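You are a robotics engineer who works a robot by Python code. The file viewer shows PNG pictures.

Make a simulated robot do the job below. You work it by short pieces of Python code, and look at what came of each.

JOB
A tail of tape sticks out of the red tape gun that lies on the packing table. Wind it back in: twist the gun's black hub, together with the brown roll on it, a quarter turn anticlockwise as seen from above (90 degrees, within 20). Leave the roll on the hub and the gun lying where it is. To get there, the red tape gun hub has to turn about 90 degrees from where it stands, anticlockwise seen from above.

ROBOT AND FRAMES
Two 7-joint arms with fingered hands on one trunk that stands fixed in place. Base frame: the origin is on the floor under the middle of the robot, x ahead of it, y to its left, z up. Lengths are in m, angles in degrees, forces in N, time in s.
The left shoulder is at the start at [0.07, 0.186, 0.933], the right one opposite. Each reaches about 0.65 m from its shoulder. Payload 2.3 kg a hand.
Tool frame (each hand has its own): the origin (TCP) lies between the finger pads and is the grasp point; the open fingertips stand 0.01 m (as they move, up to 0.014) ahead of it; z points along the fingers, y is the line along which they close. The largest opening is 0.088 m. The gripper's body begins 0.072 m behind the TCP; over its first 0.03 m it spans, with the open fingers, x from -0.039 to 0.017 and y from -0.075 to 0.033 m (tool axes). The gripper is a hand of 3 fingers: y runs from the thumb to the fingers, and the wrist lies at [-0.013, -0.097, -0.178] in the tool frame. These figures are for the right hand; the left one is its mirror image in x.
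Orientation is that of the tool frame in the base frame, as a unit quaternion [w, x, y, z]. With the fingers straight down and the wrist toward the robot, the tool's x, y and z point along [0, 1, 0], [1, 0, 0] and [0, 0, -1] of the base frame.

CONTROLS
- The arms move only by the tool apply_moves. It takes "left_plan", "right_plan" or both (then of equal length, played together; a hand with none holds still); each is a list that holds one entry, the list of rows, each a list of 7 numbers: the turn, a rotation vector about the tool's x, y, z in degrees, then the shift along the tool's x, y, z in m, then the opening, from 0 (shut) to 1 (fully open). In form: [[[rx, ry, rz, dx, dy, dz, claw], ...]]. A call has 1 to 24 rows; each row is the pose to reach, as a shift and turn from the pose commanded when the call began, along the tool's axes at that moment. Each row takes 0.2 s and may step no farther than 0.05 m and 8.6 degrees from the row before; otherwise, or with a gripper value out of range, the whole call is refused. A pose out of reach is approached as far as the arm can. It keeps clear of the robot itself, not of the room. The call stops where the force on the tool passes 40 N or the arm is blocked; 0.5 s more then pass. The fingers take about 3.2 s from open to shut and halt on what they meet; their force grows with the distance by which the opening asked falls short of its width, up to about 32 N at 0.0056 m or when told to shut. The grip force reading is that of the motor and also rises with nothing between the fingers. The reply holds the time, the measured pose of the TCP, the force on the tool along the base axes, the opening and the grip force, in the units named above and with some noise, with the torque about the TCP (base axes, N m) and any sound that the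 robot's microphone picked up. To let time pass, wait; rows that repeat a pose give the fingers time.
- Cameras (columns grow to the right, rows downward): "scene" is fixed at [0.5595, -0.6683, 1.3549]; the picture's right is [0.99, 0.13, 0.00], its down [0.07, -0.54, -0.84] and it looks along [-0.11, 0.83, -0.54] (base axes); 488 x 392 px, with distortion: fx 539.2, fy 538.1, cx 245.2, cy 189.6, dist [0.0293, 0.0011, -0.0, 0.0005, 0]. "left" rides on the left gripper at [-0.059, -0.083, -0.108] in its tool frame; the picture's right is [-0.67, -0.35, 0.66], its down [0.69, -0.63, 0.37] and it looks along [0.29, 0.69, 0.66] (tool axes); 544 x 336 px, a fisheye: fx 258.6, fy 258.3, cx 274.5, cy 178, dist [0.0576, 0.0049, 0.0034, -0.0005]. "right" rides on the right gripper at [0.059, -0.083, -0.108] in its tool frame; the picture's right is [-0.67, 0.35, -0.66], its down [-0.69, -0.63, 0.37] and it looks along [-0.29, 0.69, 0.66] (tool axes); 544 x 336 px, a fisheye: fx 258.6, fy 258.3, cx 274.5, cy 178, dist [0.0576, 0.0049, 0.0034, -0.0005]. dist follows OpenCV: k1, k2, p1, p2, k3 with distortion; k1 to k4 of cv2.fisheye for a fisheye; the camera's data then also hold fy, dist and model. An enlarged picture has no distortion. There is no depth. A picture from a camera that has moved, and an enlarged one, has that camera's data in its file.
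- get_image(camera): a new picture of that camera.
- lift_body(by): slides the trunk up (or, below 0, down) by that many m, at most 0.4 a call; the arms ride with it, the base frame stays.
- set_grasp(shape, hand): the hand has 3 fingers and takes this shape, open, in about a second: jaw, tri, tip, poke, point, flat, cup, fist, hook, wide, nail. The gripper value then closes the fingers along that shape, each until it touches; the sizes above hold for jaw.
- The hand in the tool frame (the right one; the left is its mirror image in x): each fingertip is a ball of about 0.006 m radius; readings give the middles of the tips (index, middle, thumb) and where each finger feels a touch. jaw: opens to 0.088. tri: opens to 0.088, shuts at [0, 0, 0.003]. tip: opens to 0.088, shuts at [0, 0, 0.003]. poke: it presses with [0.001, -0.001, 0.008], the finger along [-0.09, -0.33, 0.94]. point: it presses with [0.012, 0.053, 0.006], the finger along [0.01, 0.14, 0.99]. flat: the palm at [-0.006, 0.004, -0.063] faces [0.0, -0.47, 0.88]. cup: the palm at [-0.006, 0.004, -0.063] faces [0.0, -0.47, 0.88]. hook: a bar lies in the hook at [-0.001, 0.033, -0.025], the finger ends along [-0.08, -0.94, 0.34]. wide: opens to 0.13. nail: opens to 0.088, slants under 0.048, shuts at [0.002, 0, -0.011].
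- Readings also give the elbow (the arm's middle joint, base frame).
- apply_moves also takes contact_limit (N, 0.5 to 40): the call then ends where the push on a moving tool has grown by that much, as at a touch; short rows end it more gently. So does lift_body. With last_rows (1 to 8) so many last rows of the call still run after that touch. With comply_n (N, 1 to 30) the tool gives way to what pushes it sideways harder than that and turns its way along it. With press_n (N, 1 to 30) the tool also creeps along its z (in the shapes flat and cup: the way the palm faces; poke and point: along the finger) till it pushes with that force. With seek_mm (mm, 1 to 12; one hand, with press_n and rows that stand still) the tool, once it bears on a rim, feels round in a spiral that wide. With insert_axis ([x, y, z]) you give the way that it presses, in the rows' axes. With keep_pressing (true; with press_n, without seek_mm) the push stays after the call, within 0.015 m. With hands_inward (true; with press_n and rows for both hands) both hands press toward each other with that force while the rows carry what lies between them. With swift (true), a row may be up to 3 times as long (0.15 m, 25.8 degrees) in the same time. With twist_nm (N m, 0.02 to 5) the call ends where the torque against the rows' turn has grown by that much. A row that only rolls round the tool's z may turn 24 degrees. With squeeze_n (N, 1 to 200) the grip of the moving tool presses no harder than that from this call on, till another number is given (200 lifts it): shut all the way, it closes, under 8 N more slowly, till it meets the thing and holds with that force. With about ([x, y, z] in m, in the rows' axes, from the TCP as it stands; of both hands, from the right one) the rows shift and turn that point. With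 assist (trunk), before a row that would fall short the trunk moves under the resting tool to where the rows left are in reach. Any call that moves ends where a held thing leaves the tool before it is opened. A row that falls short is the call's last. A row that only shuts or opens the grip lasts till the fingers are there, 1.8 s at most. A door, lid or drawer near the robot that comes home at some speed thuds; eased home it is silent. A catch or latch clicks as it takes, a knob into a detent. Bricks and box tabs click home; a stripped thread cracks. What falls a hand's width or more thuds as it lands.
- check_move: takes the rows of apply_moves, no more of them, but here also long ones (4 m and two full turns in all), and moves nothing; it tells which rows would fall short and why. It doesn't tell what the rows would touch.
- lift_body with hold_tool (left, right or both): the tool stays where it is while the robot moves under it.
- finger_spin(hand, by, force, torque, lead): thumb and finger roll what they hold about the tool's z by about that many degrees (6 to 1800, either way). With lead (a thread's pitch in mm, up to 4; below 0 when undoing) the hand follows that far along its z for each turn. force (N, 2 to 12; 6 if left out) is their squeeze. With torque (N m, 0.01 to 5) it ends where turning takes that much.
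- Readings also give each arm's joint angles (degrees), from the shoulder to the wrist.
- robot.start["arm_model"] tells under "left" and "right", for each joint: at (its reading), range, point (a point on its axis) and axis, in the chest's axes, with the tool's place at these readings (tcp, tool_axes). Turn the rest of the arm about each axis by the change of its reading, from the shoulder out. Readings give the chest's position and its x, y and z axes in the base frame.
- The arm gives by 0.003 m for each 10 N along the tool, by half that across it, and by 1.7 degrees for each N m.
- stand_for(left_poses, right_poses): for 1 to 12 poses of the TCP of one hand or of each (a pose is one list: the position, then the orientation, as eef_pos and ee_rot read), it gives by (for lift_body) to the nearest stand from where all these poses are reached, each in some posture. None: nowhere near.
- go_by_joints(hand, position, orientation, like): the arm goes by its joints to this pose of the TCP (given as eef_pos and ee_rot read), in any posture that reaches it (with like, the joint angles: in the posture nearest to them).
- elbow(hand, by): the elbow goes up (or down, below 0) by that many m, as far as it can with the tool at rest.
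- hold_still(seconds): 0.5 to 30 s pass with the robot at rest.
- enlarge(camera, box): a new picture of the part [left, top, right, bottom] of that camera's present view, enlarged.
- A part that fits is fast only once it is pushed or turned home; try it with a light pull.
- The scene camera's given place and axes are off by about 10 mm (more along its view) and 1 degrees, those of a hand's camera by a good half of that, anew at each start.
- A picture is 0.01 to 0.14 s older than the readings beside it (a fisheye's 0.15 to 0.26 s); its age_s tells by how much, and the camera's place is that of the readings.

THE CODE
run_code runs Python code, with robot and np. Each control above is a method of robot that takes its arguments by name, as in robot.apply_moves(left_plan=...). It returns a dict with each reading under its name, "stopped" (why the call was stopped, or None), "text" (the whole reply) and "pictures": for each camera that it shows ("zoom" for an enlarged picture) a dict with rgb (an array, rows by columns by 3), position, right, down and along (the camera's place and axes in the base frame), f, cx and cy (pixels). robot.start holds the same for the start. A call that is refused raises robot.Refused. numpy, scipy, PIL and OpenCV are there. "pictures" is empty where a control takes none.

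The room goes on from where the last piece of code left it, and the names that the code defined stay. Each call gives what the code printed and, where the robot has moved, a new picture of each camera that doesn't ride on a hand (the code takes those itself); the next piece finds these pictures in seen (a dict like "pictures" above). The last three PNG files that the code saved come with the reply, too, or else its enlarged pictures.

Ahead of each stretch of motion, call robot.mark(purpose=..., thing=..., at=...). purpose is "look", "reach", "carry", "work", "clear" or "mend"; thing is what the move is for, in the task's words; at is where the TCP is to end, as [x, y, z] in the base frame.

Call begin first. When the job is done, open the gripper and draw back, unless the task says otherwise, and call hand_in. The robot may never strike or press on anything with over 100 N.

Request:
begin()

```text
The code runs in /workdir/runs/start0.
t: 0.0
left_eef_pos: [0.4493, 0.0688, 1.0715]
left_ee_rot: [-0.001, 0.707, 0.708, -0.001]
left_wrist_force: [-0.2, -0.2, 0.4]
left_ft_torque: [-0.03, 0.01, -0.01]
left_grip_width: 0.0874
left_finger_force: 0.0
left_shape: jaw
left_fingertips: [[-0.005, 0.0494, 0.0015], [0.01, 0.0499, 0.0033], [0.0009, -0.0501, 0.0004]]
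left_joint angles: [143.9, 1.8, 72.0, 33.8, 113.6, 94.6, -149.6]
left_elbow: [0.2098, 0.1725, 1.1132]
right_eef_pos: [0.374, -0.2644, 1.092]
right_ee_rot: [-0.001, 0.707, 0.707, 0.001]
right_wrist_force: [0.1, -0.2, 0.4]
right_ft_torque: [-0.01, 0.0, 0.02]
right_grip_width: 0.0875
right_finger_force: 0.0
right_shape: jaw
right_fingertips: [[0.0055, 0.0493, 0.0018], [-0.0084, 0.0505, 0.0032], [-0.0002, -0.0503, 0.0009]]
right_joint angles: [162.2, 38.9, 62.7, 59.8, 114.8, 100.2, -163.4]
right_elbow: [0.1375, -0.3139, 1.1116]
trunk travel left (down, up): [-0.491, 0.349]
chest position: [0.005, -0.0014, 0.9331]
chest axes: [[1.0, 0.0, -0.0041], [0.0, 1.0, 0.0017], [0.0041, -0.0017, 1.0]]
at 0 s; pictures: scene
```

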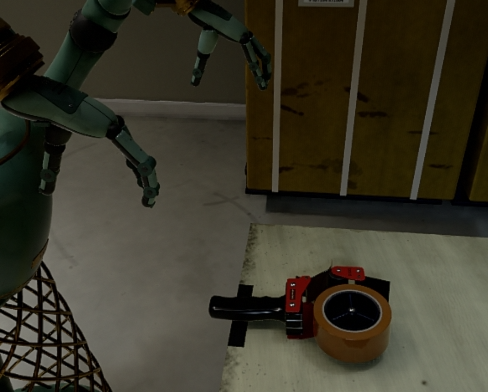

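```python
from PIL import Image
import cv2
print(robot.start.keys())
print(robot.start['arm_model'])
def save(p,name,gain=1.0,sc=1):
    im=np.clip(255*(p['rgb'].astype(float)/255*gain)**0.8,0,255).astype(np.uint8)
    if sc!=1: im=cv2.resize(im,None,fx=sc,fy=sc,interpolation=cv2.INTER_CUBIC)
    Image.fromarray(im).save(name)
def meta(p): return {k:v for k,v in p.items() if k!='rgb'}
z=robot.enlarge(camera='scene',box=[195,240,415,392]); z0=z['pictures']['zoom']; print(meta(z0),z0['rgb'].shape)
save(z0,'z.png',1.3)
L0=robot.get_image(camera='left')['pictures']['left'];R0=robot.get_image(camera='right')['pictures']['right']
print(meta(L0),meta(R0))
save(L0,'l.png',1.2,2);save(R0,'r.png',1.2,2)
```

```text
dict_keys(['stopped', 'text', 't', 'left_eef_pos', 'left_ee_rot', 'left_wrist_force', 'left_ft_torque', 'left_grip_width', 'left_finger_force', 'left_shape', 'left_fingertips', 'left_joint angles', 'left_elbow', 'right_eef_pos', 'right_ee_rot', 'right_wrist_force', 'right_ft_torque', 'right_grip_width', 'right_finger_force', 'right_shape', 'right_fingertips', 'right_joint angles', 'right_elbow', 'trunk travel left (down, up)', 'chest position', 'chest axes', 'pictures', 'arm_model'])
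{'left': {'at': [143.9, 1.78, 72.04, 33.78, 113.63, 94.62, -149.63], 'range': [[-66.0, 170.0], [-23.0, 147.0], [-147.0, 147.0], [2.0, 144.0], [-164.0, 164.0], [-115.0, 115.0], [-172.0, 172.0]], 'point': [[0.0662, 0.1338, -0.0002], [0.0662, 0.1875, -0.0003], [0.1064, 0.1898, 0.0553], [0.2063, 0.1731, 0.1814], [0.2516, 0.1578, 0.2344], [0.3429, 0.0857, 0.3187], [0.3762, 0.0856, 0.275]], 'axis': [[0.0, -1.0, 0.0017], [-0.8104, 0.001, 0.5859], [-0.5856, -0.0324, -0.8099], [0.7653, 0.3072, -0.5656], [-0.6353, 0.5018, -0.587], [0.4015, 0.8639, 0.304], [-0.6064, 0.0021, 0.7952]], 'slides': [False, False, False, False, False, False, False], 'tcp': [0.4408, 0.0725, 0.1415], 'tool_axes': [[-0.0006, 1.0, -0.003], [1.0, 0.0006, 0.0058], [0.0058, -0.003, -1.0]]}, 'right': {'at': [162.18, 38.88, 62.72, 59.78, 114.85, 100.2, -163.38], 'range': [[-66.0, 170.0], [-23.0, 147.0], [-147.0, 147.0], [2.0, 144.0], [-164.0, 164.0], [-115.0, 115.0], [-172.0, 172.0]], 'point': [[0.0662, -0.1306, 0.0002], [0.0662, -0.1843, 0.0003], [0.0823, -0.2273, 0.0513], [0.1339, -0.3117, 0.1794], [0.1749, -0.3131, 0.2378], [0.267, -0.2724, 0.3402], [0.3004, -0.2725, 0.2965]], 'axis': [[0.0, -1.0, 0.0017], [0.9533, -0.0005, -0.302], [0.2351, -0.6264, 0.7432], [-0.7604, 0.3577, 0.5421], [0.6415, 0.2831, 0.713], [-0.2273, 0.9578, -0.1758], [0.6075, -0.0016, -0.7944]], 'slides': [False, False, False, False, False, False, False], 'tcp': [0.3652, -0.2601, 0.163], 'tool_axes': [[-0.0001, 1.0, -0.0021], [1.0, 0.0001, 0.0071], [0.0071, -0.0021, -1.0]]}}
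{'position': array([ 0.5595, -0.6683,  1.3549]), 'right': array([0.9919, 0.1273, 0.    ]), 'down': array([ 0.0693, -0.5394, -0.8392]), 'along': array([-0.1069,  0.8323, -0.5439]), 'f': 1199.3, 'cx': 111.5, 'cy': -62.4, 'age_s': 0.111} (392, 488, 3)
{'position': array([0.3684, 0.0106, 1.18  ]), 'right': array([-0.3496, -0.67  , -0.6549]), 'down': array([-0.6307,  0.6852, -0.3644]), 'along': array([ 0.6928,  0.2855, -0.6621]), 'f': 258.6, 'cx': 274.5, 'cy': 178.0, 'fy': 258.3, 'dist': array([ 0.0576,  0.0049,  0.0034, -0.0005]), 'model': 'fisheye', 'age_s': 0.208} {'position': array([ 0.2895, -0.2041,  1.2005]), 'right': array([ 0.3488, -0.6703,  0.6551]), 'down': array([-0.6297, -0.6853, -0.3659]), 'along': array([ 0.6941, -0.2849, -0.6611]), 'f': 258.6, 'cx': 274.5, 'cy': 178.0, 'fy': 258.3, 'dist': array([ 0.0576,  0.0049,  0.0034, -0.0005]), 'model': 'fisheye', 'age_s': 0.231}
at 0 s; pictures: z.png, l.png, r.png
```

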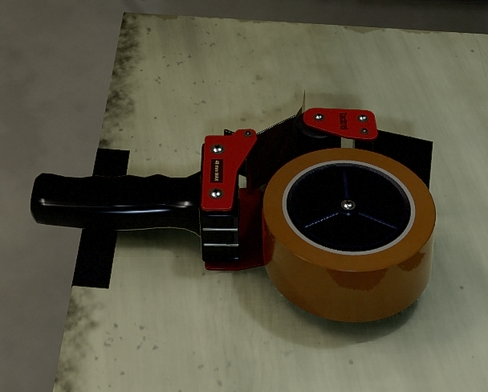

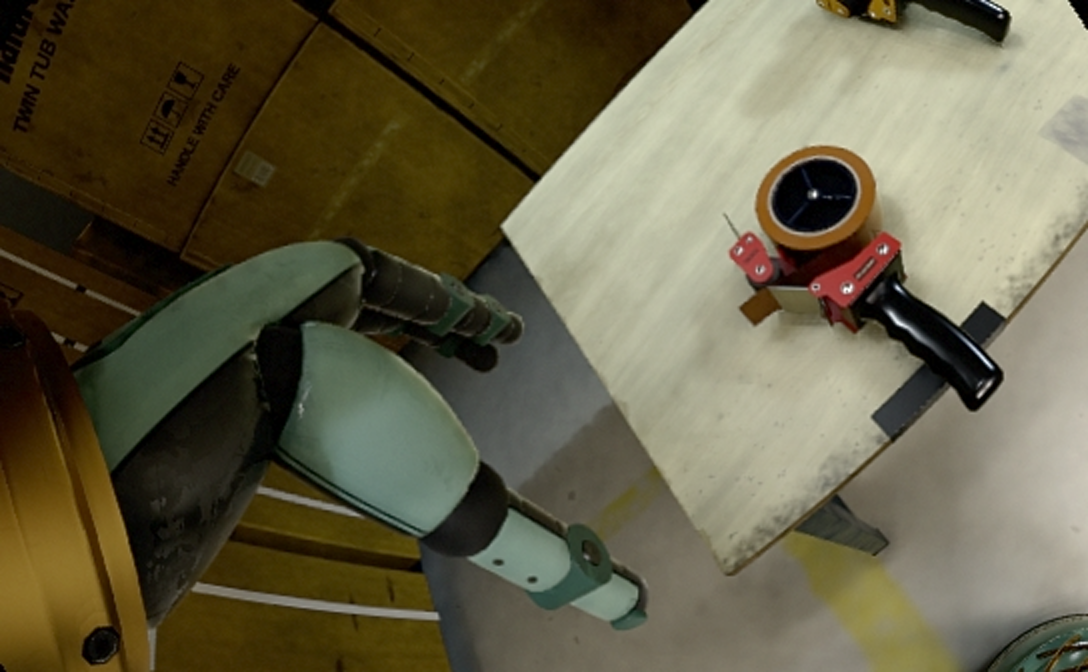

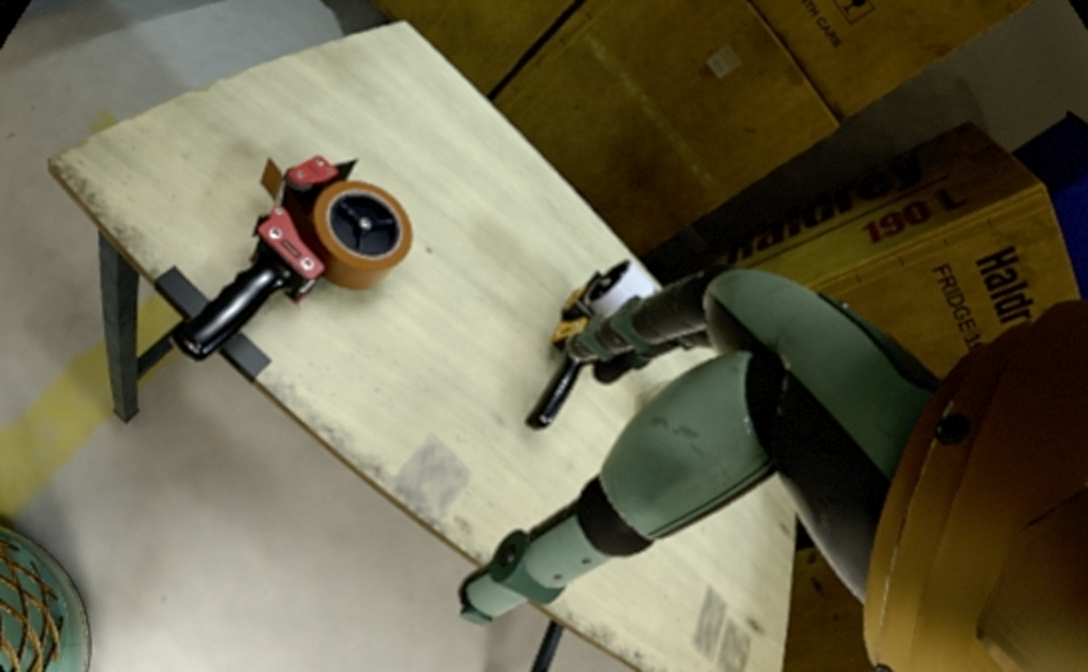

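```python
zs=robot.enlarge(camera='scene',box=[300,262,410,372])['pictures']['zoom']; print(meta(zs),zs['rgb'].shape)
zl=robot.enlarge(camera='left',box=[350,60,470,170])['pictures']['zoom']; print(meta(zl),zl['rgb'].shape)
zr=robot.enlarge(camera='right',box=[115,65,225,160])['pictures']['zoom']; print(meta(zr),zr['rgb'].shape)
def save(p,name,gain=1.0,sc=1,g=0.7):
    im=np.clip(255*(p['rgb'].astype(float)/255*gain)**g,0,255).astype(np.uint8)
    if sc!=1: im=cv2.resize(im,None,fx=sc,fy=sc,interpolation=cv2.INTER_CUBIC)
    Image.fromarray(im).save(name)
save(zs,'z.png',1.6,2,0.6);save(zl,'l.png',1.2,2,.6);save(zr,'r.png',1.2,2,.6)
```

```text
{'position': array([ 0.5595, -0.6683,  1.3549]), 'right': array([0.9919, 0.1273, 0.    ]), 'down': array([ 0.0693, -0.5394, -0.8392]), 'along': array([-0.1069,  0.8323, -0.5439]), 'f': 1922.9, 'cx': -146.2, 'cy': -257.8, 'age_s': 0.111} (392, 488, 3)
{'position': array([0.3684, 0.0106, 1.18  ]), 'right': array([-0.3496, -0.67  , -0.6549]), 'down': array([-0.6307,  0.6852, -0.3644]), 'along': array([ 0.6928,  0.2855, -0.6621]), 'f': 816.1, 'cx': -244.2, 'cy': 522.9, 'age_s': 0.208} (544, 544, 3)
{'position': array([ 0.2895, -0.2041,  1.2005]), 'right': array([ 0.3488, -0.6703,  0.6551]), 'down': array([-0.6297, -0.6853, -0.3659]), 'along': array([ 0.6941, -0.2849, -0.6611]), 'f': 1007.5, 'cx': 738.8, 'cy': 569.4, 'age_s': 0.231} (544, 544, 3)
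at 0 s; pictures: z.png, l.png, r.png
```

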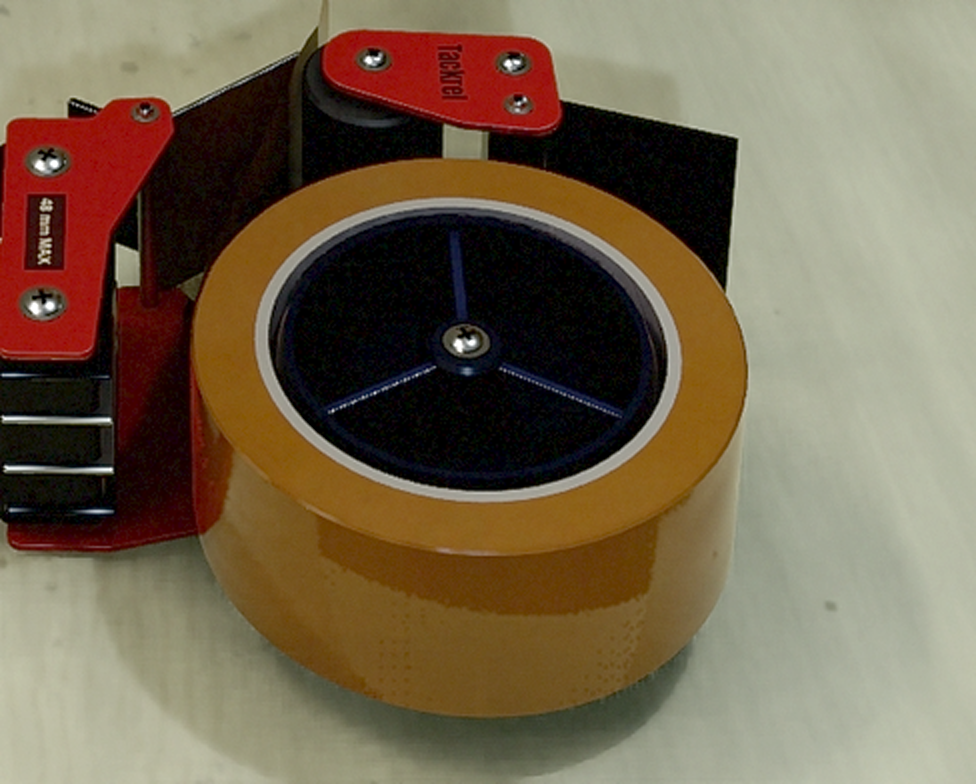

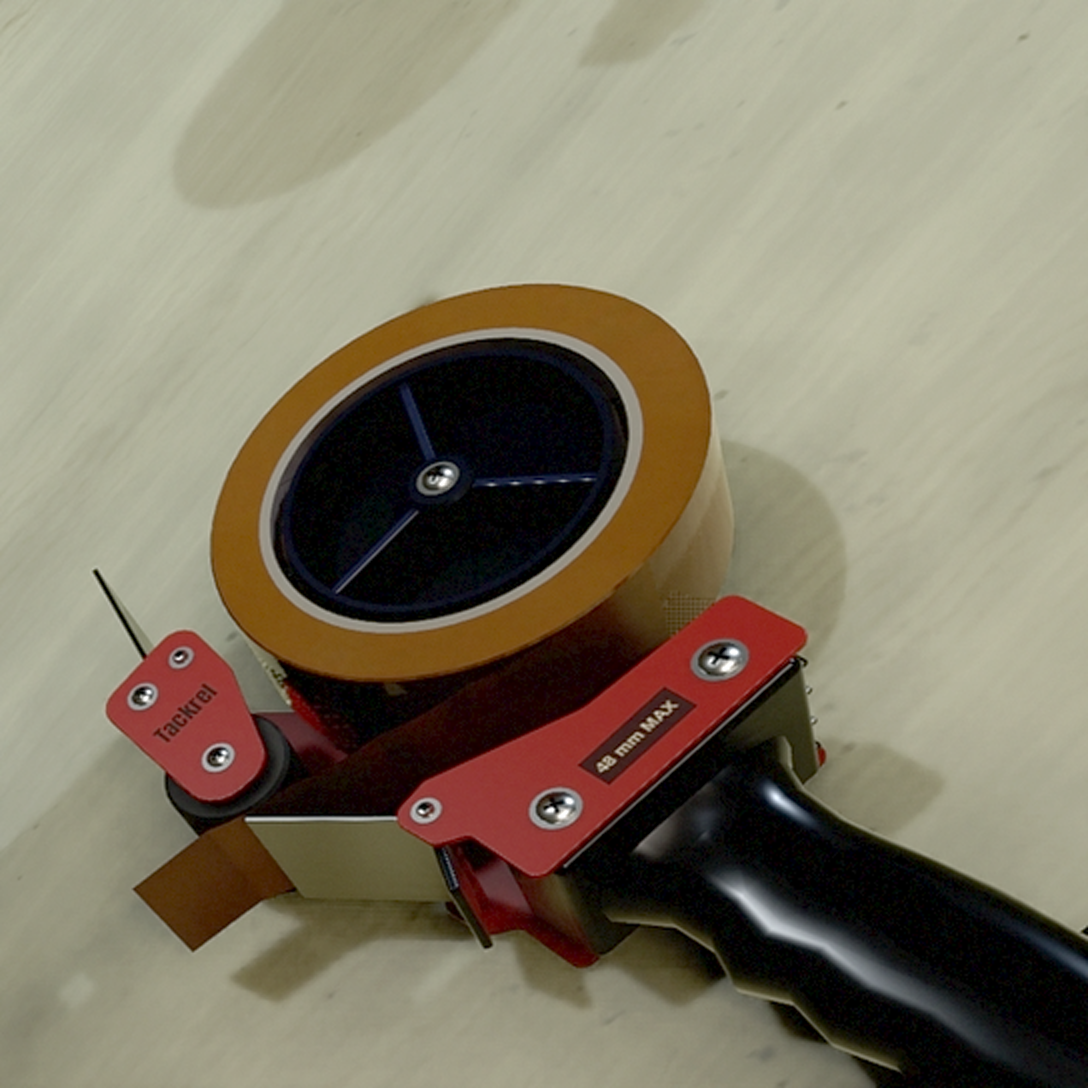

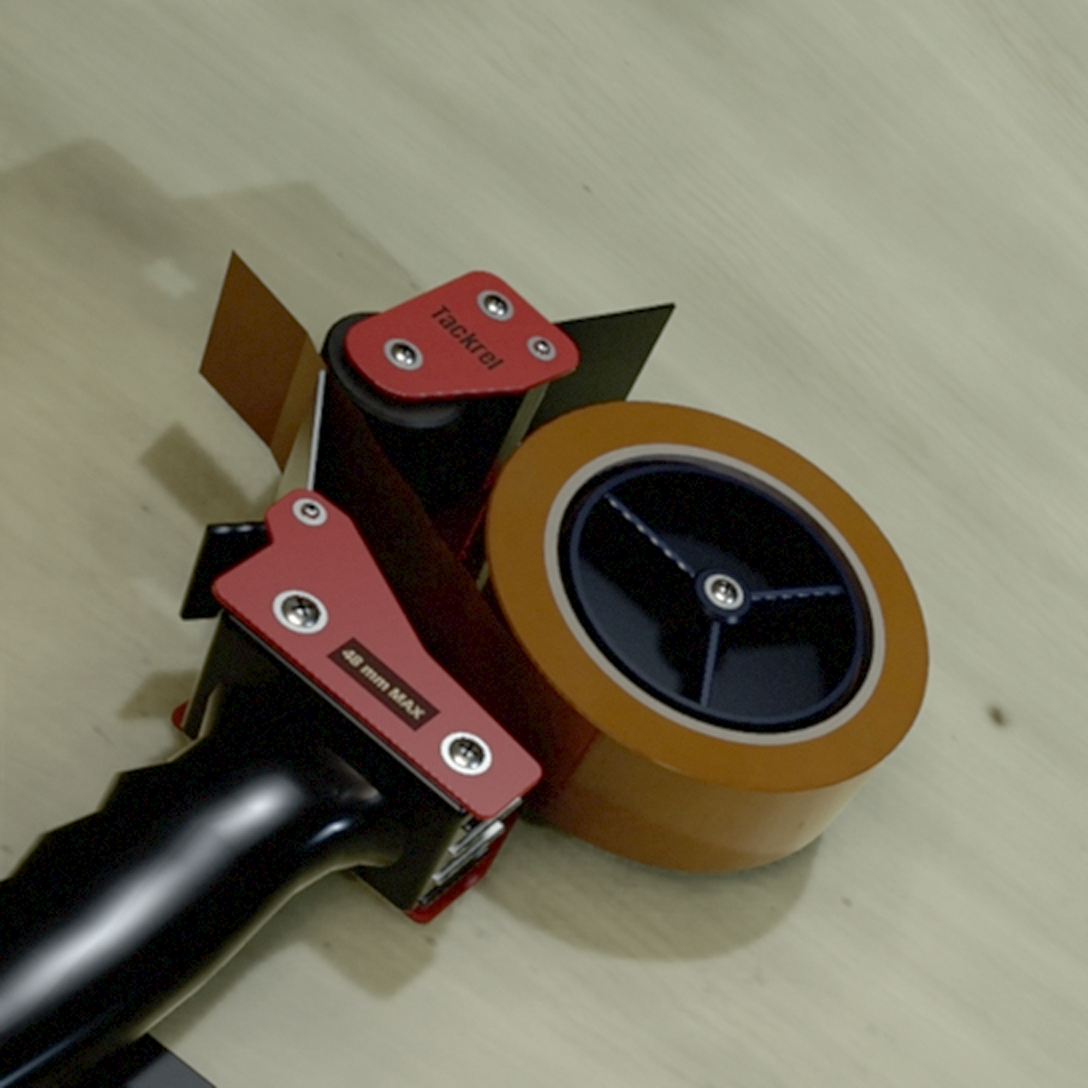

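```python
from scipy.spatial.transform import Rotation as Rot
from scipy.optimize import least_squares
np.set_printoptions(precision=4,suppress=True,linewidth=150)
def axes(p): return np.stack([p['right'],p['down'],p['along']],1)
def ray(p,uv,sc=2):
    u=(uv[0]+.5)/sc-.5; v=(uv[1]+.5)/sc-.5
    d=axes(p)@np.array([(u-p['cx'])/p['f'],(v-p['cy'])/p['f'],1]); return d/np.linalg.norm(d)
def proj(p,X,sc=2):
    c=(np.asarray(X)-p['position'])@axes(p)
    return (np.stack([c[...,0]/c[...,2]*p['f']+p['cx'],c[...,1]/c[...,2]*p['f']+p['cy']],-1)+.5)*sc-.5
def tri(obs):
    A=np.zeros((3,3));b=np.zeros(3)
    for p,uv in obs:
        d=ray(p,uv);M=np.eye(3)-np.outer(d,d);A+=M;b+=M@p['position']
    X=np.linalg.solve(A,b)
    return X,[np.linalg.norm(np.cross(X-p['position'],ray(p,uv))) for p,uv in obs]
F={'hub':[(466,340),(437,478),(724,591)],'A':[(47,160),(556,807),(300,611)],'B':[(43,303),(719,659),(466,752)],'C':[(145,110),(425,809),(310,511)],
'D':[(373,58),(217,757),(402,353)],'E':[(513,62),(142,695),(495,305)],'F':[(518,103),(181,657),(541,348)],'blade':[(738,139),(96,570),(675,303)],
's1':[(454,232),(337,591),(610,495)],'s2':[(329,412),(594,479),(704,705)],'s3':[(621,415),(404,386),(842,590)]}
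cams=[zs,zl,zr]
X0={}
for k,v in F.items():
    X,e=tri(list(zip(cams,v)));X0[k]=X;print(k,X,np.array(e))
def adj(p,x):
    q=dict(p);A=Rot.from_rotvec(x[3:6]).as_matrix()@axes(p)
    q['position']=p['position']+x[:3];q['right'],q['down'],q['along']=A.T;return q
sig=np.array([[.007]*3+[.012]*3,[.004]*3+[.007]*3,[.004]*3+[.007]*3])
def res(x):
    cs=[adj(c,x[6*i:6*i+6]) for i,c in enumerate(cams)];P=x[18:].reshape(-1,3);r=[]
    for j,k in enumerate(F):
        for i in range(3): r+=list((proj(cs[i],P[j])-F[k][i])/(3 if k[0]=='s' else 1.5))
    return np.r_[r,x[:18]/sig.ravel()]
s=least_squares(res,np.r_[np.zeros(18),np.array(list(X0.values())).ravel()])
print(s.cost,s.x[:18].reshape(3,6));P=dict(zip(F,s.x[18:].reshape(-1,3)))
for k in P: print(k,P[k])
cs=[adj(c,s.x[6*i:6*i+6]) for i,c in enumerate(cams)]; corr=s.x[:18].reshape(3,6)
def onz(p,uv,z,sc=2):
    d=ray(p,uv,sc);return p['position']+d*(z-p['position'][2])/d[2]
# roll outer circle
E=[[(192,340),(747,365),(470,158),(480,555),(300,505),(660,511),(300,195),(680,243)],[(211,548),(712,410),(545,284),(360,680),(600,592),(300,378)],[(486,530),(928,660),(635,402),(785,791),(600,731),(830,483)]]
def res2(x):
    return [np.linalg.norm(onz(cs[i],uv,x[2])[:2]-x[:2])-x[3] for i in range(3) for uv in E[i]]
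s2=least_squares(res2,np.r_[P['hub'],.05]);print(s2.x,s2.fun)
```

```text
hub [ 0.6416 -0.1261  0.8192] [0.0059 0.0105 0.0065]
A [ 0.5599 -0.0811  0.8135] [0.0061 0.0096 0.0059]
B [ 0.5611 -0.1221  0.8142] [0.006  0.0093 0.0052]
C [ 0.5792 -0.0654  0.8151] [0.0062 0.0101 0.0066]
D [ 0.6257 -0.0466  0.8186] [0.0061 0.011  0.0074]
E [ 0.654  -0.047   0.8212] [0.0059 0.0113 0.0079]
F [ 0.6543 -0.0598  0.8214] [0.0058 0.0111 0.0077]
blade [ 0.6976 -0.0648  0.8213] [0.0054 0.011  0.0079]
s1 [ 0.6406 -0.0939  0.8161] [0.0056 0.0101 0.0067]
s2 [ 0.6158 -0.1431  0.8139] [0.0056 0.0095 0.0057]
s3 [ 0.6697 -0.1416  0.8192] [0.0059 0.0108 0.0068]
9.48689592529888 [[ 0.0044  0.0027  0.005  -0.0036  0.0004 -0.0081]
 [-0.0006 -0.002  -0.0067 -0.0032  0.0035 -0.0037]
 [-0.0009  0.0011  0.0051  0.0117 -0.0047  0.0038]]
hub [ 0.645  -0.1235  0.8186]
A [ 0.5626 -0.0782  0.8138]
B [ 0.5638 -0.1191  0.8144]
C [ 0.5822 -0.0625  0.8153]
D [ 0.6292 -0.0439  0.8182]
E [ 0.6579 -0.0443  0.8205]
F [ 0.6582 -0.0572  0.8206]
blade [ 0.702  -0.0623  0.8202]
s1 [ 0.6441 -0.0913  0.8156]
s2 [ 0.6189 -0.1405  0.8135]
s3 [ 0.6733 -0.1392  0.8183]
[ 0.6455 -0.1239  0.8173  0.0533] [-0.0003 -0.0008 -0.0006 -0.0013  0.0014 -0.0033 -0.0039  0.0007  0.0001 -0.      0.0005  0.001  -0.0002  0.0029  0.0004 -0.0003  0.0001 -0.0001
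  0.0029  0.0008]
at 0 s; pictures: none, as the robot has not moved
```

```python
def stack(cam,box,n=8):
    ps=[robot.enlarge(camera=cam,box=box)['pictures']['zoom'] for i in range(n)]
    p=dict(ps[0]);p['rgb']=np.mean([q['rgb'].astype(float) for q in ps],0);return p
hs=stack('scene',[315,280,390,340]);hl=stack('left',[380,70,436,126]);hr=stack('right',[155,84,211,140])
save(hs,'z.png',5,2,.6);save(hl,'l.png',4,2,.6);save(hr,'r.png',3,2,.6)
```

```text
at 0 s; pictures: z.png, l.png, r.png
```

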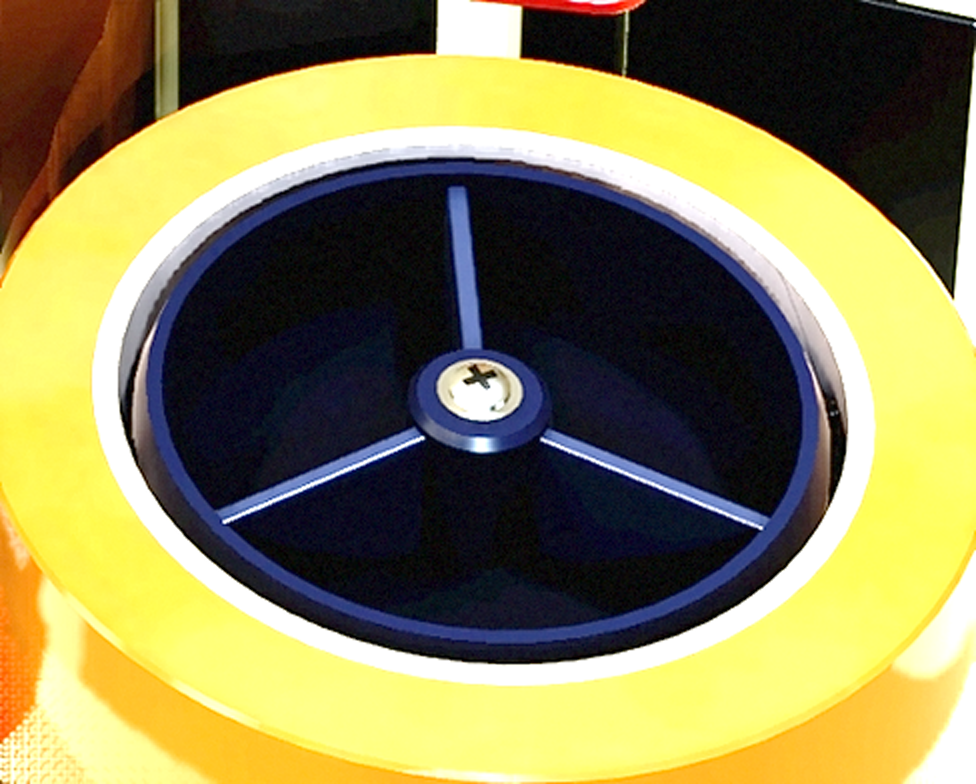

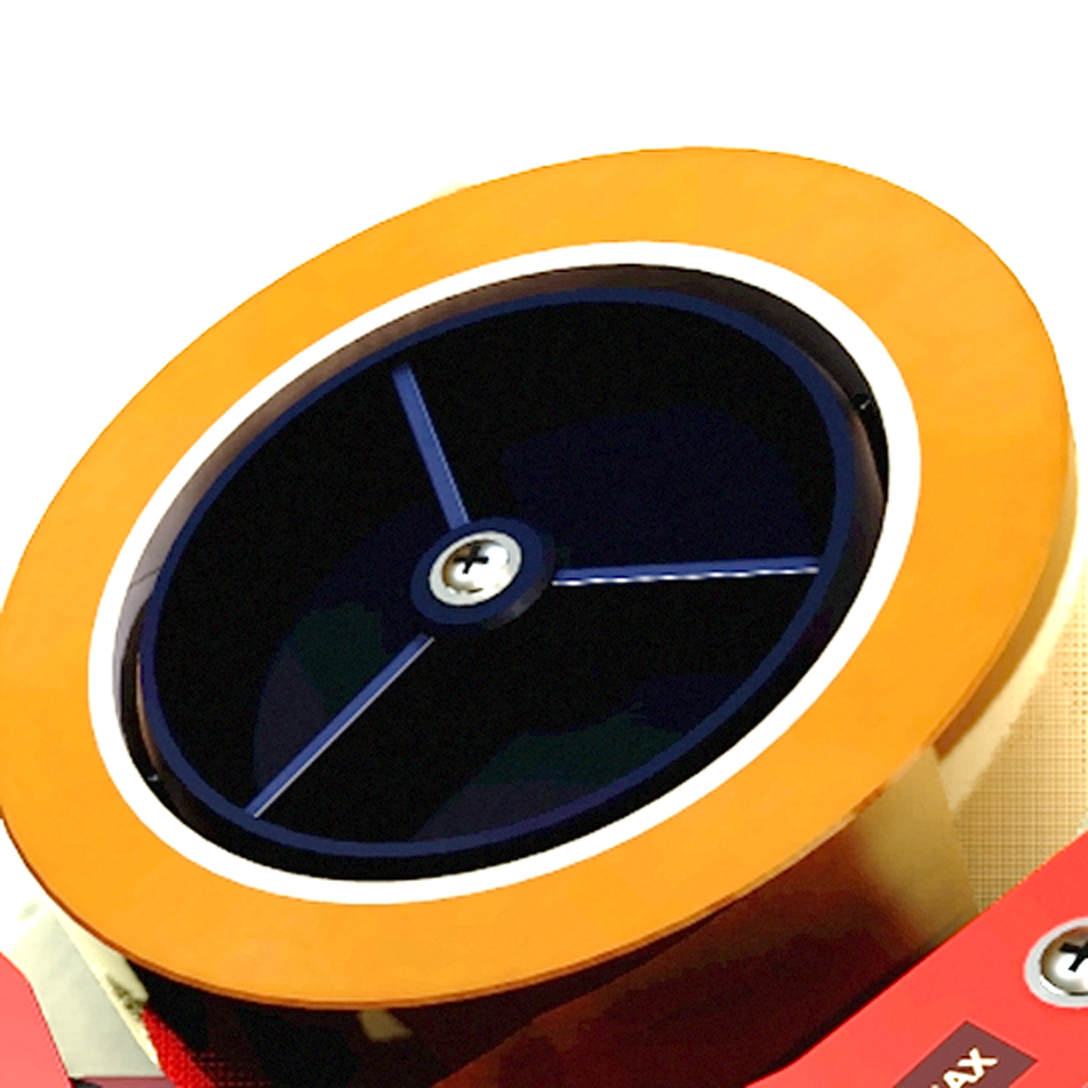

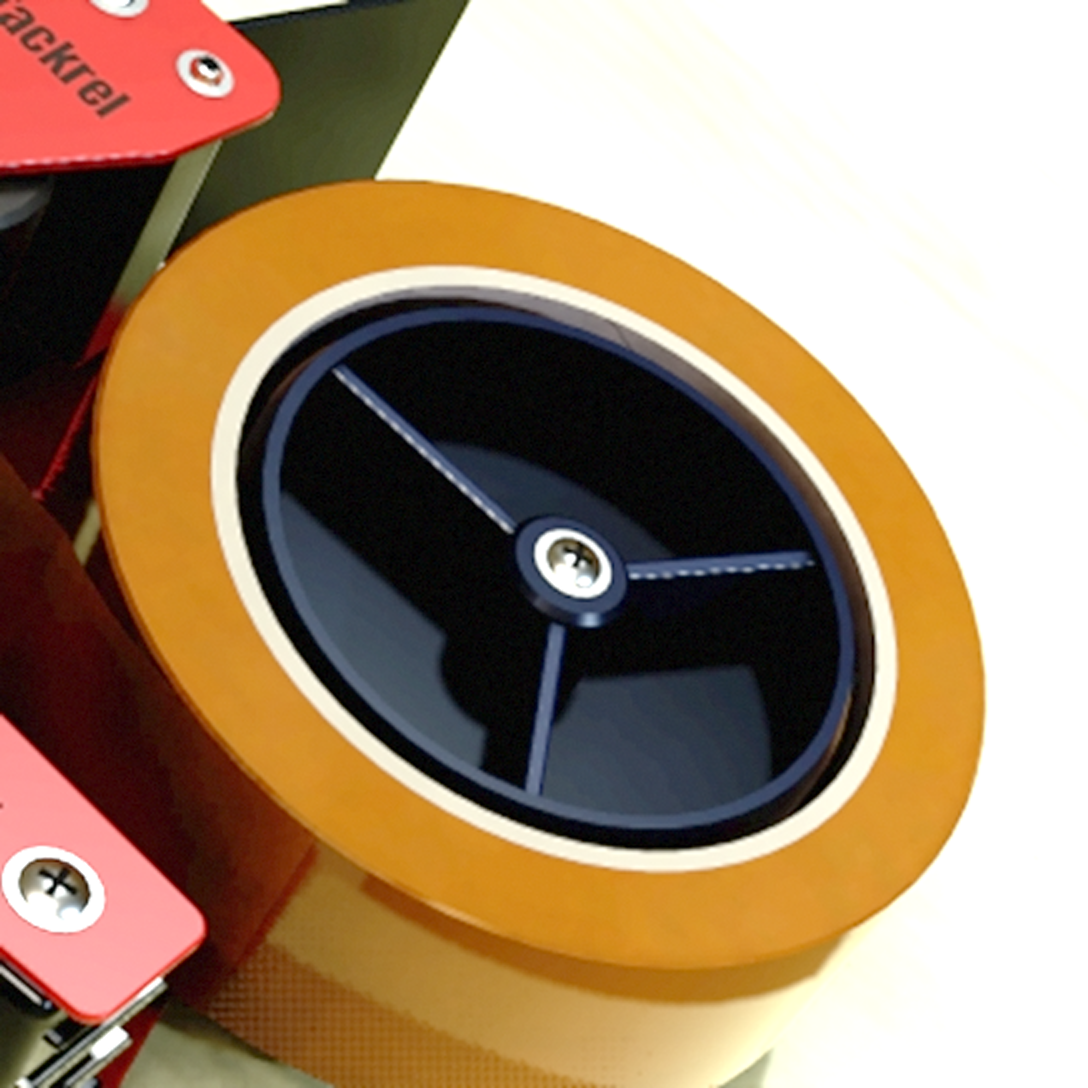

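```python
hsA,hlA,hrA=adj(hs,corr[0]),adj(hl,corr[1]),adj(hr,corr[2])
Q=np.array([P[k] for k in 'ABDE']);c=Q.mean(0);n=np.linalg.svd(Q-c)[2][2];n*=np.sign(n[2]);print('n',n)
for k in P: print(k,round((P[k]-P['hub'])@n,4))
def onpl(p,uv,X,n,sc=2):
    d=ray(p,uv,sc);return p['position']+d*((X-p['position'])@n)/(d@n)
def circ(obs,x0):
    f=lambda x:[np.linalg.norm(onpl(p,uv,x[:3],n)-x[:3])-x[3] for p,l in obs for uv in l]
    s=least_squares(f,x0);return s.x,np.abs(s.fun).max()
print('rim in',circ([(hsA,[(163,400),(480,178),(800,420),(490,629),(222,520),(766,527)]),(hlA,[(155,660),(620,303),(835,490),(390,842),(250,815)]),(hrA,[(280,490),(460,322),(840,640),(660,814),(335,368)])],np.r_[P['hub'],.03]))
print('core out',circ([(hsA,[(92,380),(480,127),(874,430),(510,686)]),(hlA,[(89,680),(640,241),(920,470),(380,903)]),(hrA,[(211,470),(440,266),(897,650),(670,870)])],np.r_[P['hub'],.04]))
for d in [.015,.018,.021,.024]:
    C=P['hub']-n*d
    print(d,[round(np.linalg.norm(onpl(hrA,uv,C,n)-C),4) for uv in [(440,443),(560,470),(670,550),(752,668),(770,770)]])
R0m=np.array([[0,1,0],[1,0,0],[0,0,-1.]]).T
def ori(tilt,yaw=0,roll=0): return Rot.from_euler('z',yaw,degrees=True).as_matrix()@Rot.from_euler('x',roll,degrees=True).as_matrix()@Rot.from_euler('y',-tilt,degrees=True).as_matrix()@R0m
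def quat(R): q=Rot.from_matrix(R).as_quat();return [q[3],q[0],q[1],q[2]]
def pose(p,R): return [float(v) for v in list(p)+quat(R)]
tipP=np.array([.012,.052,0.]);tipK=np.array([.001,.001,.002])
for name,t,tl in [('point',tipP,[0,3,6,9,12]),('poke',tipK,[18,22,26,30])]:
  for X in ([.657,-.106,.813],[.651,-.145,.813]):
    for tilt in tl:
        R=ori(tilt,0)
        print(name,X,tilt,robot.stand_for(right_poses=[pose(np.array(X)-R@t,R),pose(np.array(X)+n*.02-R@t,R)])['text'][:150])
```

```text
n [-0.0738  0.0132  0.9972]
hub 0.0
A 0.0019
B 0.0019
C 0.0021
D 0.0018
E 0.002
F 0.002
blade -0.0018
s1 -0.0025
s2 -0.0034
s3 -0.0026
rim in (array([ 0.6451, -0.1237,  0.8175,  0.033 ]), np.float64(0.00045166945448345264))
core out (array([ 0.6451, -0.1237,  0.8178,  0.0405]), np.float64(0.0004432373138356857))
0.015 [np.float64(0.0254), np.float64(0.0245), np.float64(0.0242), np.float64(0.0277), np.float64(0.0318)]
0.018 [np.float64(0.0272), np.float64(0.0269), np.float64(0.0266), np.float64(0.0291), np.float64(0.0322)]
0.021 [np.float64(0.0291), np.float64(0.0294), np.float64(0.0291), np.float64(0.0307), np.float64(0.0328)]
0.024 [np.float64(0.031), np.float64(0.0319), np.float64(0.0315), np.float64(0.0325), np.float64(0.0336)]
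point [0.657, -0.106, 0.813] 0 by: None
point [0.657, -0.106, 0.813] 3 by: None
point [0.657, -0.106, 0.813] 6 by: None
point [0.657, -0.106, 0.813] 9 by: 0.0
point [0.657, -0.106, 0.813] 12 by: 0.0
point [0.651, -0.145, 0.813] 0 by: None
point [0.651, -0.145, 0.813] 3 by: None
point [0.651, -0.145, 0.813] 6 by: 0.0
point [0.651, -0.145, 0.813] 9 by: 0.0
point [0.651, -0.145, 0.813] 12 by: 0.0
poke [0.657, -0.106, 0.813] 18 by: None
poke [0.657, -0.106, 0.813] 22 by: None
poke [0.657, -0.106, 0.813] 26 by: None
poke [0.657, -0.106, 0.813] 30 by: 0.0
poke [0.651, -0.145, 0.813] 18 by: None
poke [0.651, -0.145, 0.813] 22 by: None
poke [0.651, -0.145, 0.813] 26 by: 0.0
poke [0.651, -0.145, 0.813] 30 by: 0.0
at 0 s; pictures: scene
```

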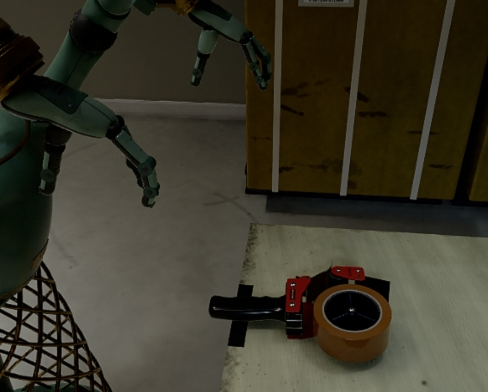

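```python
robot.mark(purpose='reach',thing='red tape gun hub',at=[0.602,-0.118,0.835])
r=robot.set_grasp(shape='point',hand='right');print(r['text'])
a=stack('scene',[0,60,200,240],3);save(a,'z.png',2.5,2,.6)
R1=robot.get_image(camera='right')['pictures']['right'];save(R1,'r.png',1.2,2)
```

```text
t: 1.6
left_eef_pos: [0.4489, 0.0692, 1.0713]
left_ee_rot: [-0.002, 0.707, 0.708, -0.001]
left_wrist_force: [0.9, -0.6, 0.7]
left_ft_torque: [0.05, 0.02, 0.0]
left_grip_width: 0.0874
left_finger_force: 0.0
left_shape: jaw
left_fingertips: [[-0.005, 0.0494, 0.0015], [0.01, 0.0499, 0.0033], [0.0009, -0.0501, 0.0004]]
left_joint angles: [143.9, 1.9, 72.0, 34.0, 113.6, 94.7, -149.6]
left_elbow: [0.2094, 0.1719, 1.1134]
right_eef_pos: [0.3742, -0.2647, 1.092]
right_ee_rot: [-0.001, 0.707, 0.707, 0.001]
right_wrist_force: [0.0, -0.4, 0.6]
right_ft_torque: [0.02, -0.02, 0.03]
right_grip_width: 0.0001
right_finger_force: 0.0
right_shape: point
right_fingertips: [[0.0121, 0.0559, -0.0013], [-0.0081, -0.0069, -0.0431], [0.0156, 0.0297, -0.0244]]
right_joint angles: [162.1, 38.9, 62.7, 59.6, 114.9, 100.2, -163.5]
right_elbow: [0.1396, -0.3135, 1.1121]
trunk travel left (down, up): [-0.491, 0.349]
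chest position: [0.0049, -0.0014, 0.9331]
chest axes: [[1.0, 0.0, -0.0041], [0.0, 1.0, 0.0017], [0.0041, -0.0017, 1.0]]
at 2 s; pictures: scene, z.png, r.png
```

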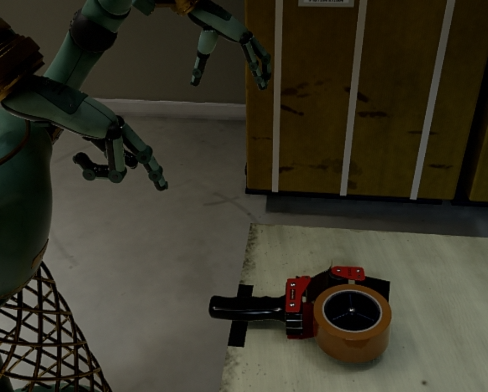

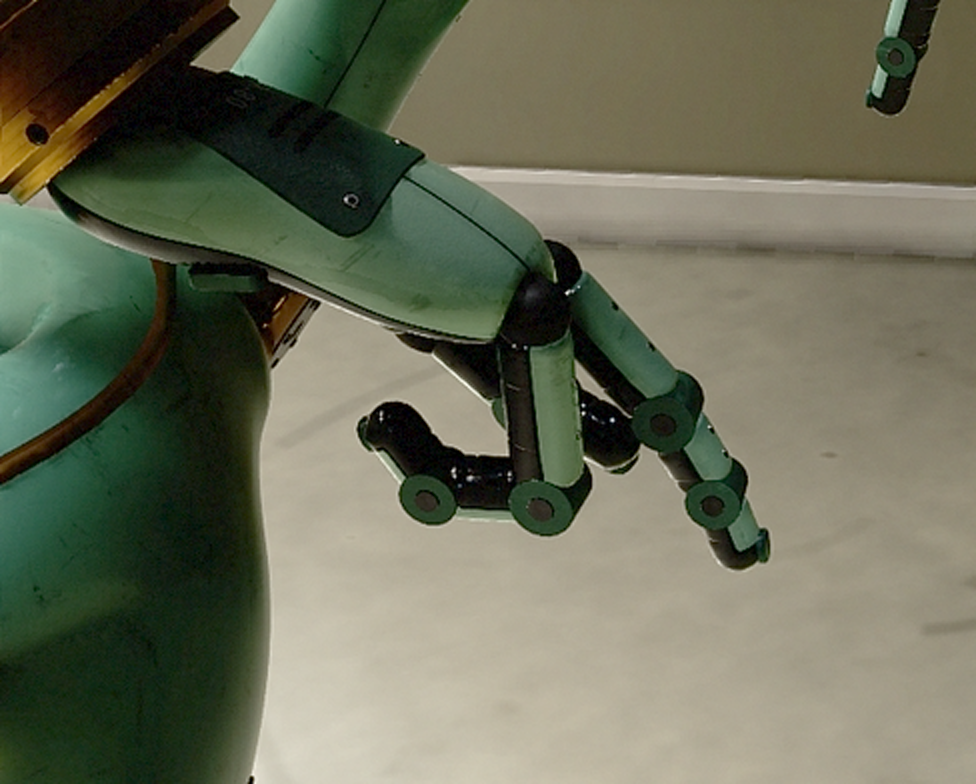

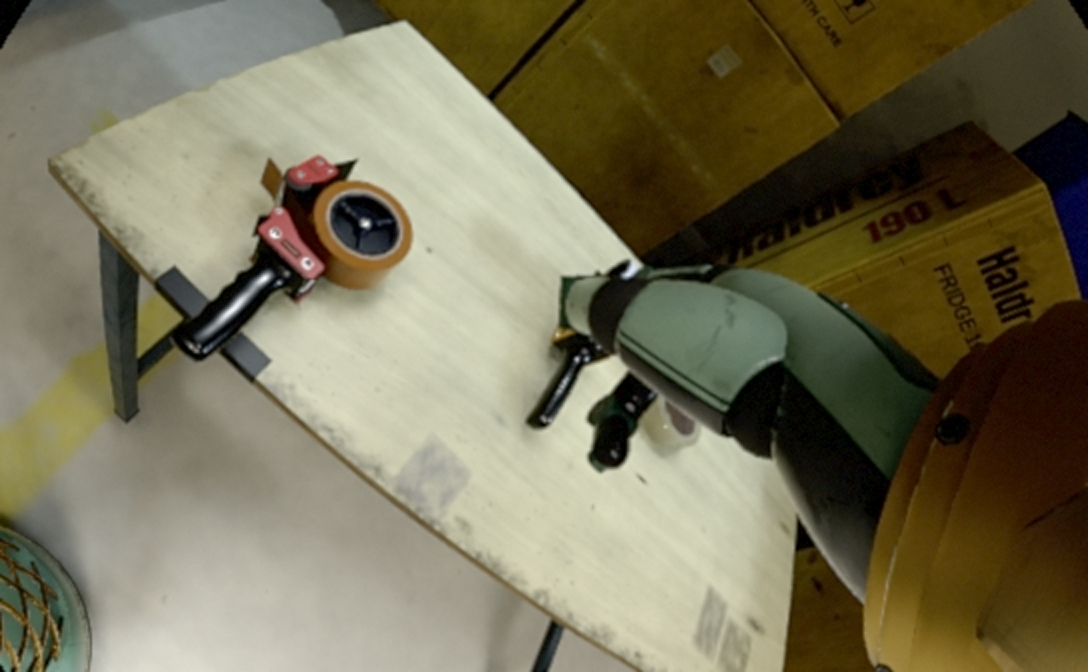

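```python
def Rof(q): return Rot.from_quat([q[1],q[2],q[3],q[0]]).as_matrix()
tip=np.array(r['right_fingertips'][0])
cp=np.array(r['right_eef_pos']);cR=Rof(r['right_ee_rot'])
H=np.array([0.6451,-0.1237,0.8176])
e1=np.array([1,0,0.])-n*n[0];e1/=np.linalg.norm(e1);e2=np.cross(n,e1)
def hp(a,rad,h,H_=None):
    a=np.radians(a);return (H if H_ is None else H_)+rad*(np.cos(a)*e1+np.sin(a)*e2)+h*n
def rows(ps,claw=1.0):
    return [[[float(v) for v in list(Rot.from_matrix(cR.T@R).as_rotvec(degrees=True))+list(cR.T@(p-cp))+[claw]] for p,R in ps]]
def line(p1,R1,N,p0=None,R0=None):
    p0=cp if p0 is None else p0;R0=cR if R0 is None else R0
    rv=Rot.from_matrix(R0.T@R1).as_rotvec();o=[]
    for i in range(1,N+1):
        s=.5-.5*np.cos(np.pi*i/N);o.append((p0+s*(p1-p0),R0@Rot.from_rotvec(rv*s).as_matrix()))
    return o
def ang(X,C=None):
    d=X-(H if C is None else C);return round(float(np.degrees(np.arctan2(d@e2,d@e1))%360),1),round(float(np.hypot(d@e1,d@e2)),4),round(float(d@n),4)
print([ang(P[k]) for k in ('s1','s2','s3')])
RW=ori(10,0)
pH=hp(52,.020,.025)-RW@tip
ps=line(pH,RW,15)
c=robot.check_move(right_plan=rows(ps));print(pH,c['text'])
```

```text
[(92.0, 0.0325, -0.0015), (212.3, 0.0314, -0.0024), (331.2, 0.0321, -0.0016)]
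[ 0.6007 -0.1197  0.8322] every row is in reach
right fingertips at the last pose, as now bent (base frame): [[0.654, -0.106, 0.843], [0.585, -0.126, 0.874], [0.624, -0.102, 0.861]]
at 2 s; pictures: scene
```

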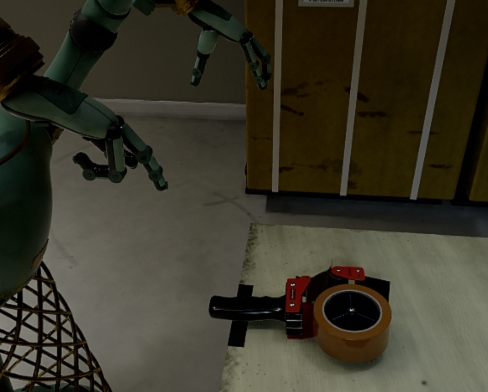

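```python
def go(ps,**k):
    global cp,cR,r
    r=robot.apply_moves(right_plan=rows(ps),**k)
    if r['stopped']: cp=np.array(r['right_eef_pos']);cR=Rof(r['right_ee_rot'])
    else: cp,cR=ps[-1]
    print('\n'.join(l for l in r['text'].split('\n') if not l.startswith('left')));print('stopped',r['stopped'],'tip',tipW(),ang(tipW()))
def tipW(): return np.array(r['right_eef_pos'])+Rof(r['right_ee_rot'])@np.array(r['right_fingertips'][0])
robot.mark(purpose='reach',thing='red tape gun hub',at=[float(v) for v in pH])
go(ps)
s1=stack('scene',[280,235,410,365],3);l1=stack('left',[350,60,470,170],3);r1=stack('right',[170,90,350,270],3)
save(s1,'z.png',2,2,.6);save(l1,'l.png',1.5,2,.6);save(r1,'r.png',1.5,2,.6)
print(proj(adj(s1,corr[0]),tipW()),proj(adj(l1,corr[1]),tipW()),proj(r1,tipW()),meta(r1))
```

```text
t: 5.7
right_eef_pos: [0.5995, -0.1183, 0.8311]
right_ee_rot: [0.061, 0.705, 0.704, 0.061]
right_wrist_force: [-0.1, -0.2, 0.0]
right_ft_torque: [0.0, 0.02, 0.02]
right_grip_width: 0.0001
right_finger_force: 0.1
right_shape: point
right_fingertips: [[0.0107, 0.0533, 0.0009], [-0.0077, -0.0057, -0.048], [0.0154, 0.0266, -0.0219]]
right_joint angles: [113.6, 16.0, 56.8, 58.9, 88.3, 45.0, -129.4]
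right_elbow: [0.2797, -0.2296, 1.0125]
right joints allow a turn about the tool's z of: [40.0, -20.0]
trunk travel left (down, up): [-0.491, 0.349]
chest position: [0.0045, -0.0004, 0.9329]
chest axes: [[1.0, 0.0, -0.0058], [0.0, 1.0, 0.0006], [0.0058, -0.0006, 1.0]]
stopped None tip [ 0.6522 -0.1077  0.8394] (61.1, 0.018, 0.0214)
[568.8169 336.2875] [336.7342 463.3507] [712.8627 429.5799] {'position': array([ 0.499 , -0.0586,  0.923 ]), 'right': array([ 0.2304, -0.6729,  0.7029]), 'down': array([-0.5589, -0.6829, -0.4706]), 'along': array([ 0.7966, -0.2844, -0.5334]), 'f': 719.3, 'cx': 318.2, 'cy': 265.3, 'age_s': 0.234}
at 6 s; pictures: scene, z.png, l.png, r.png
```

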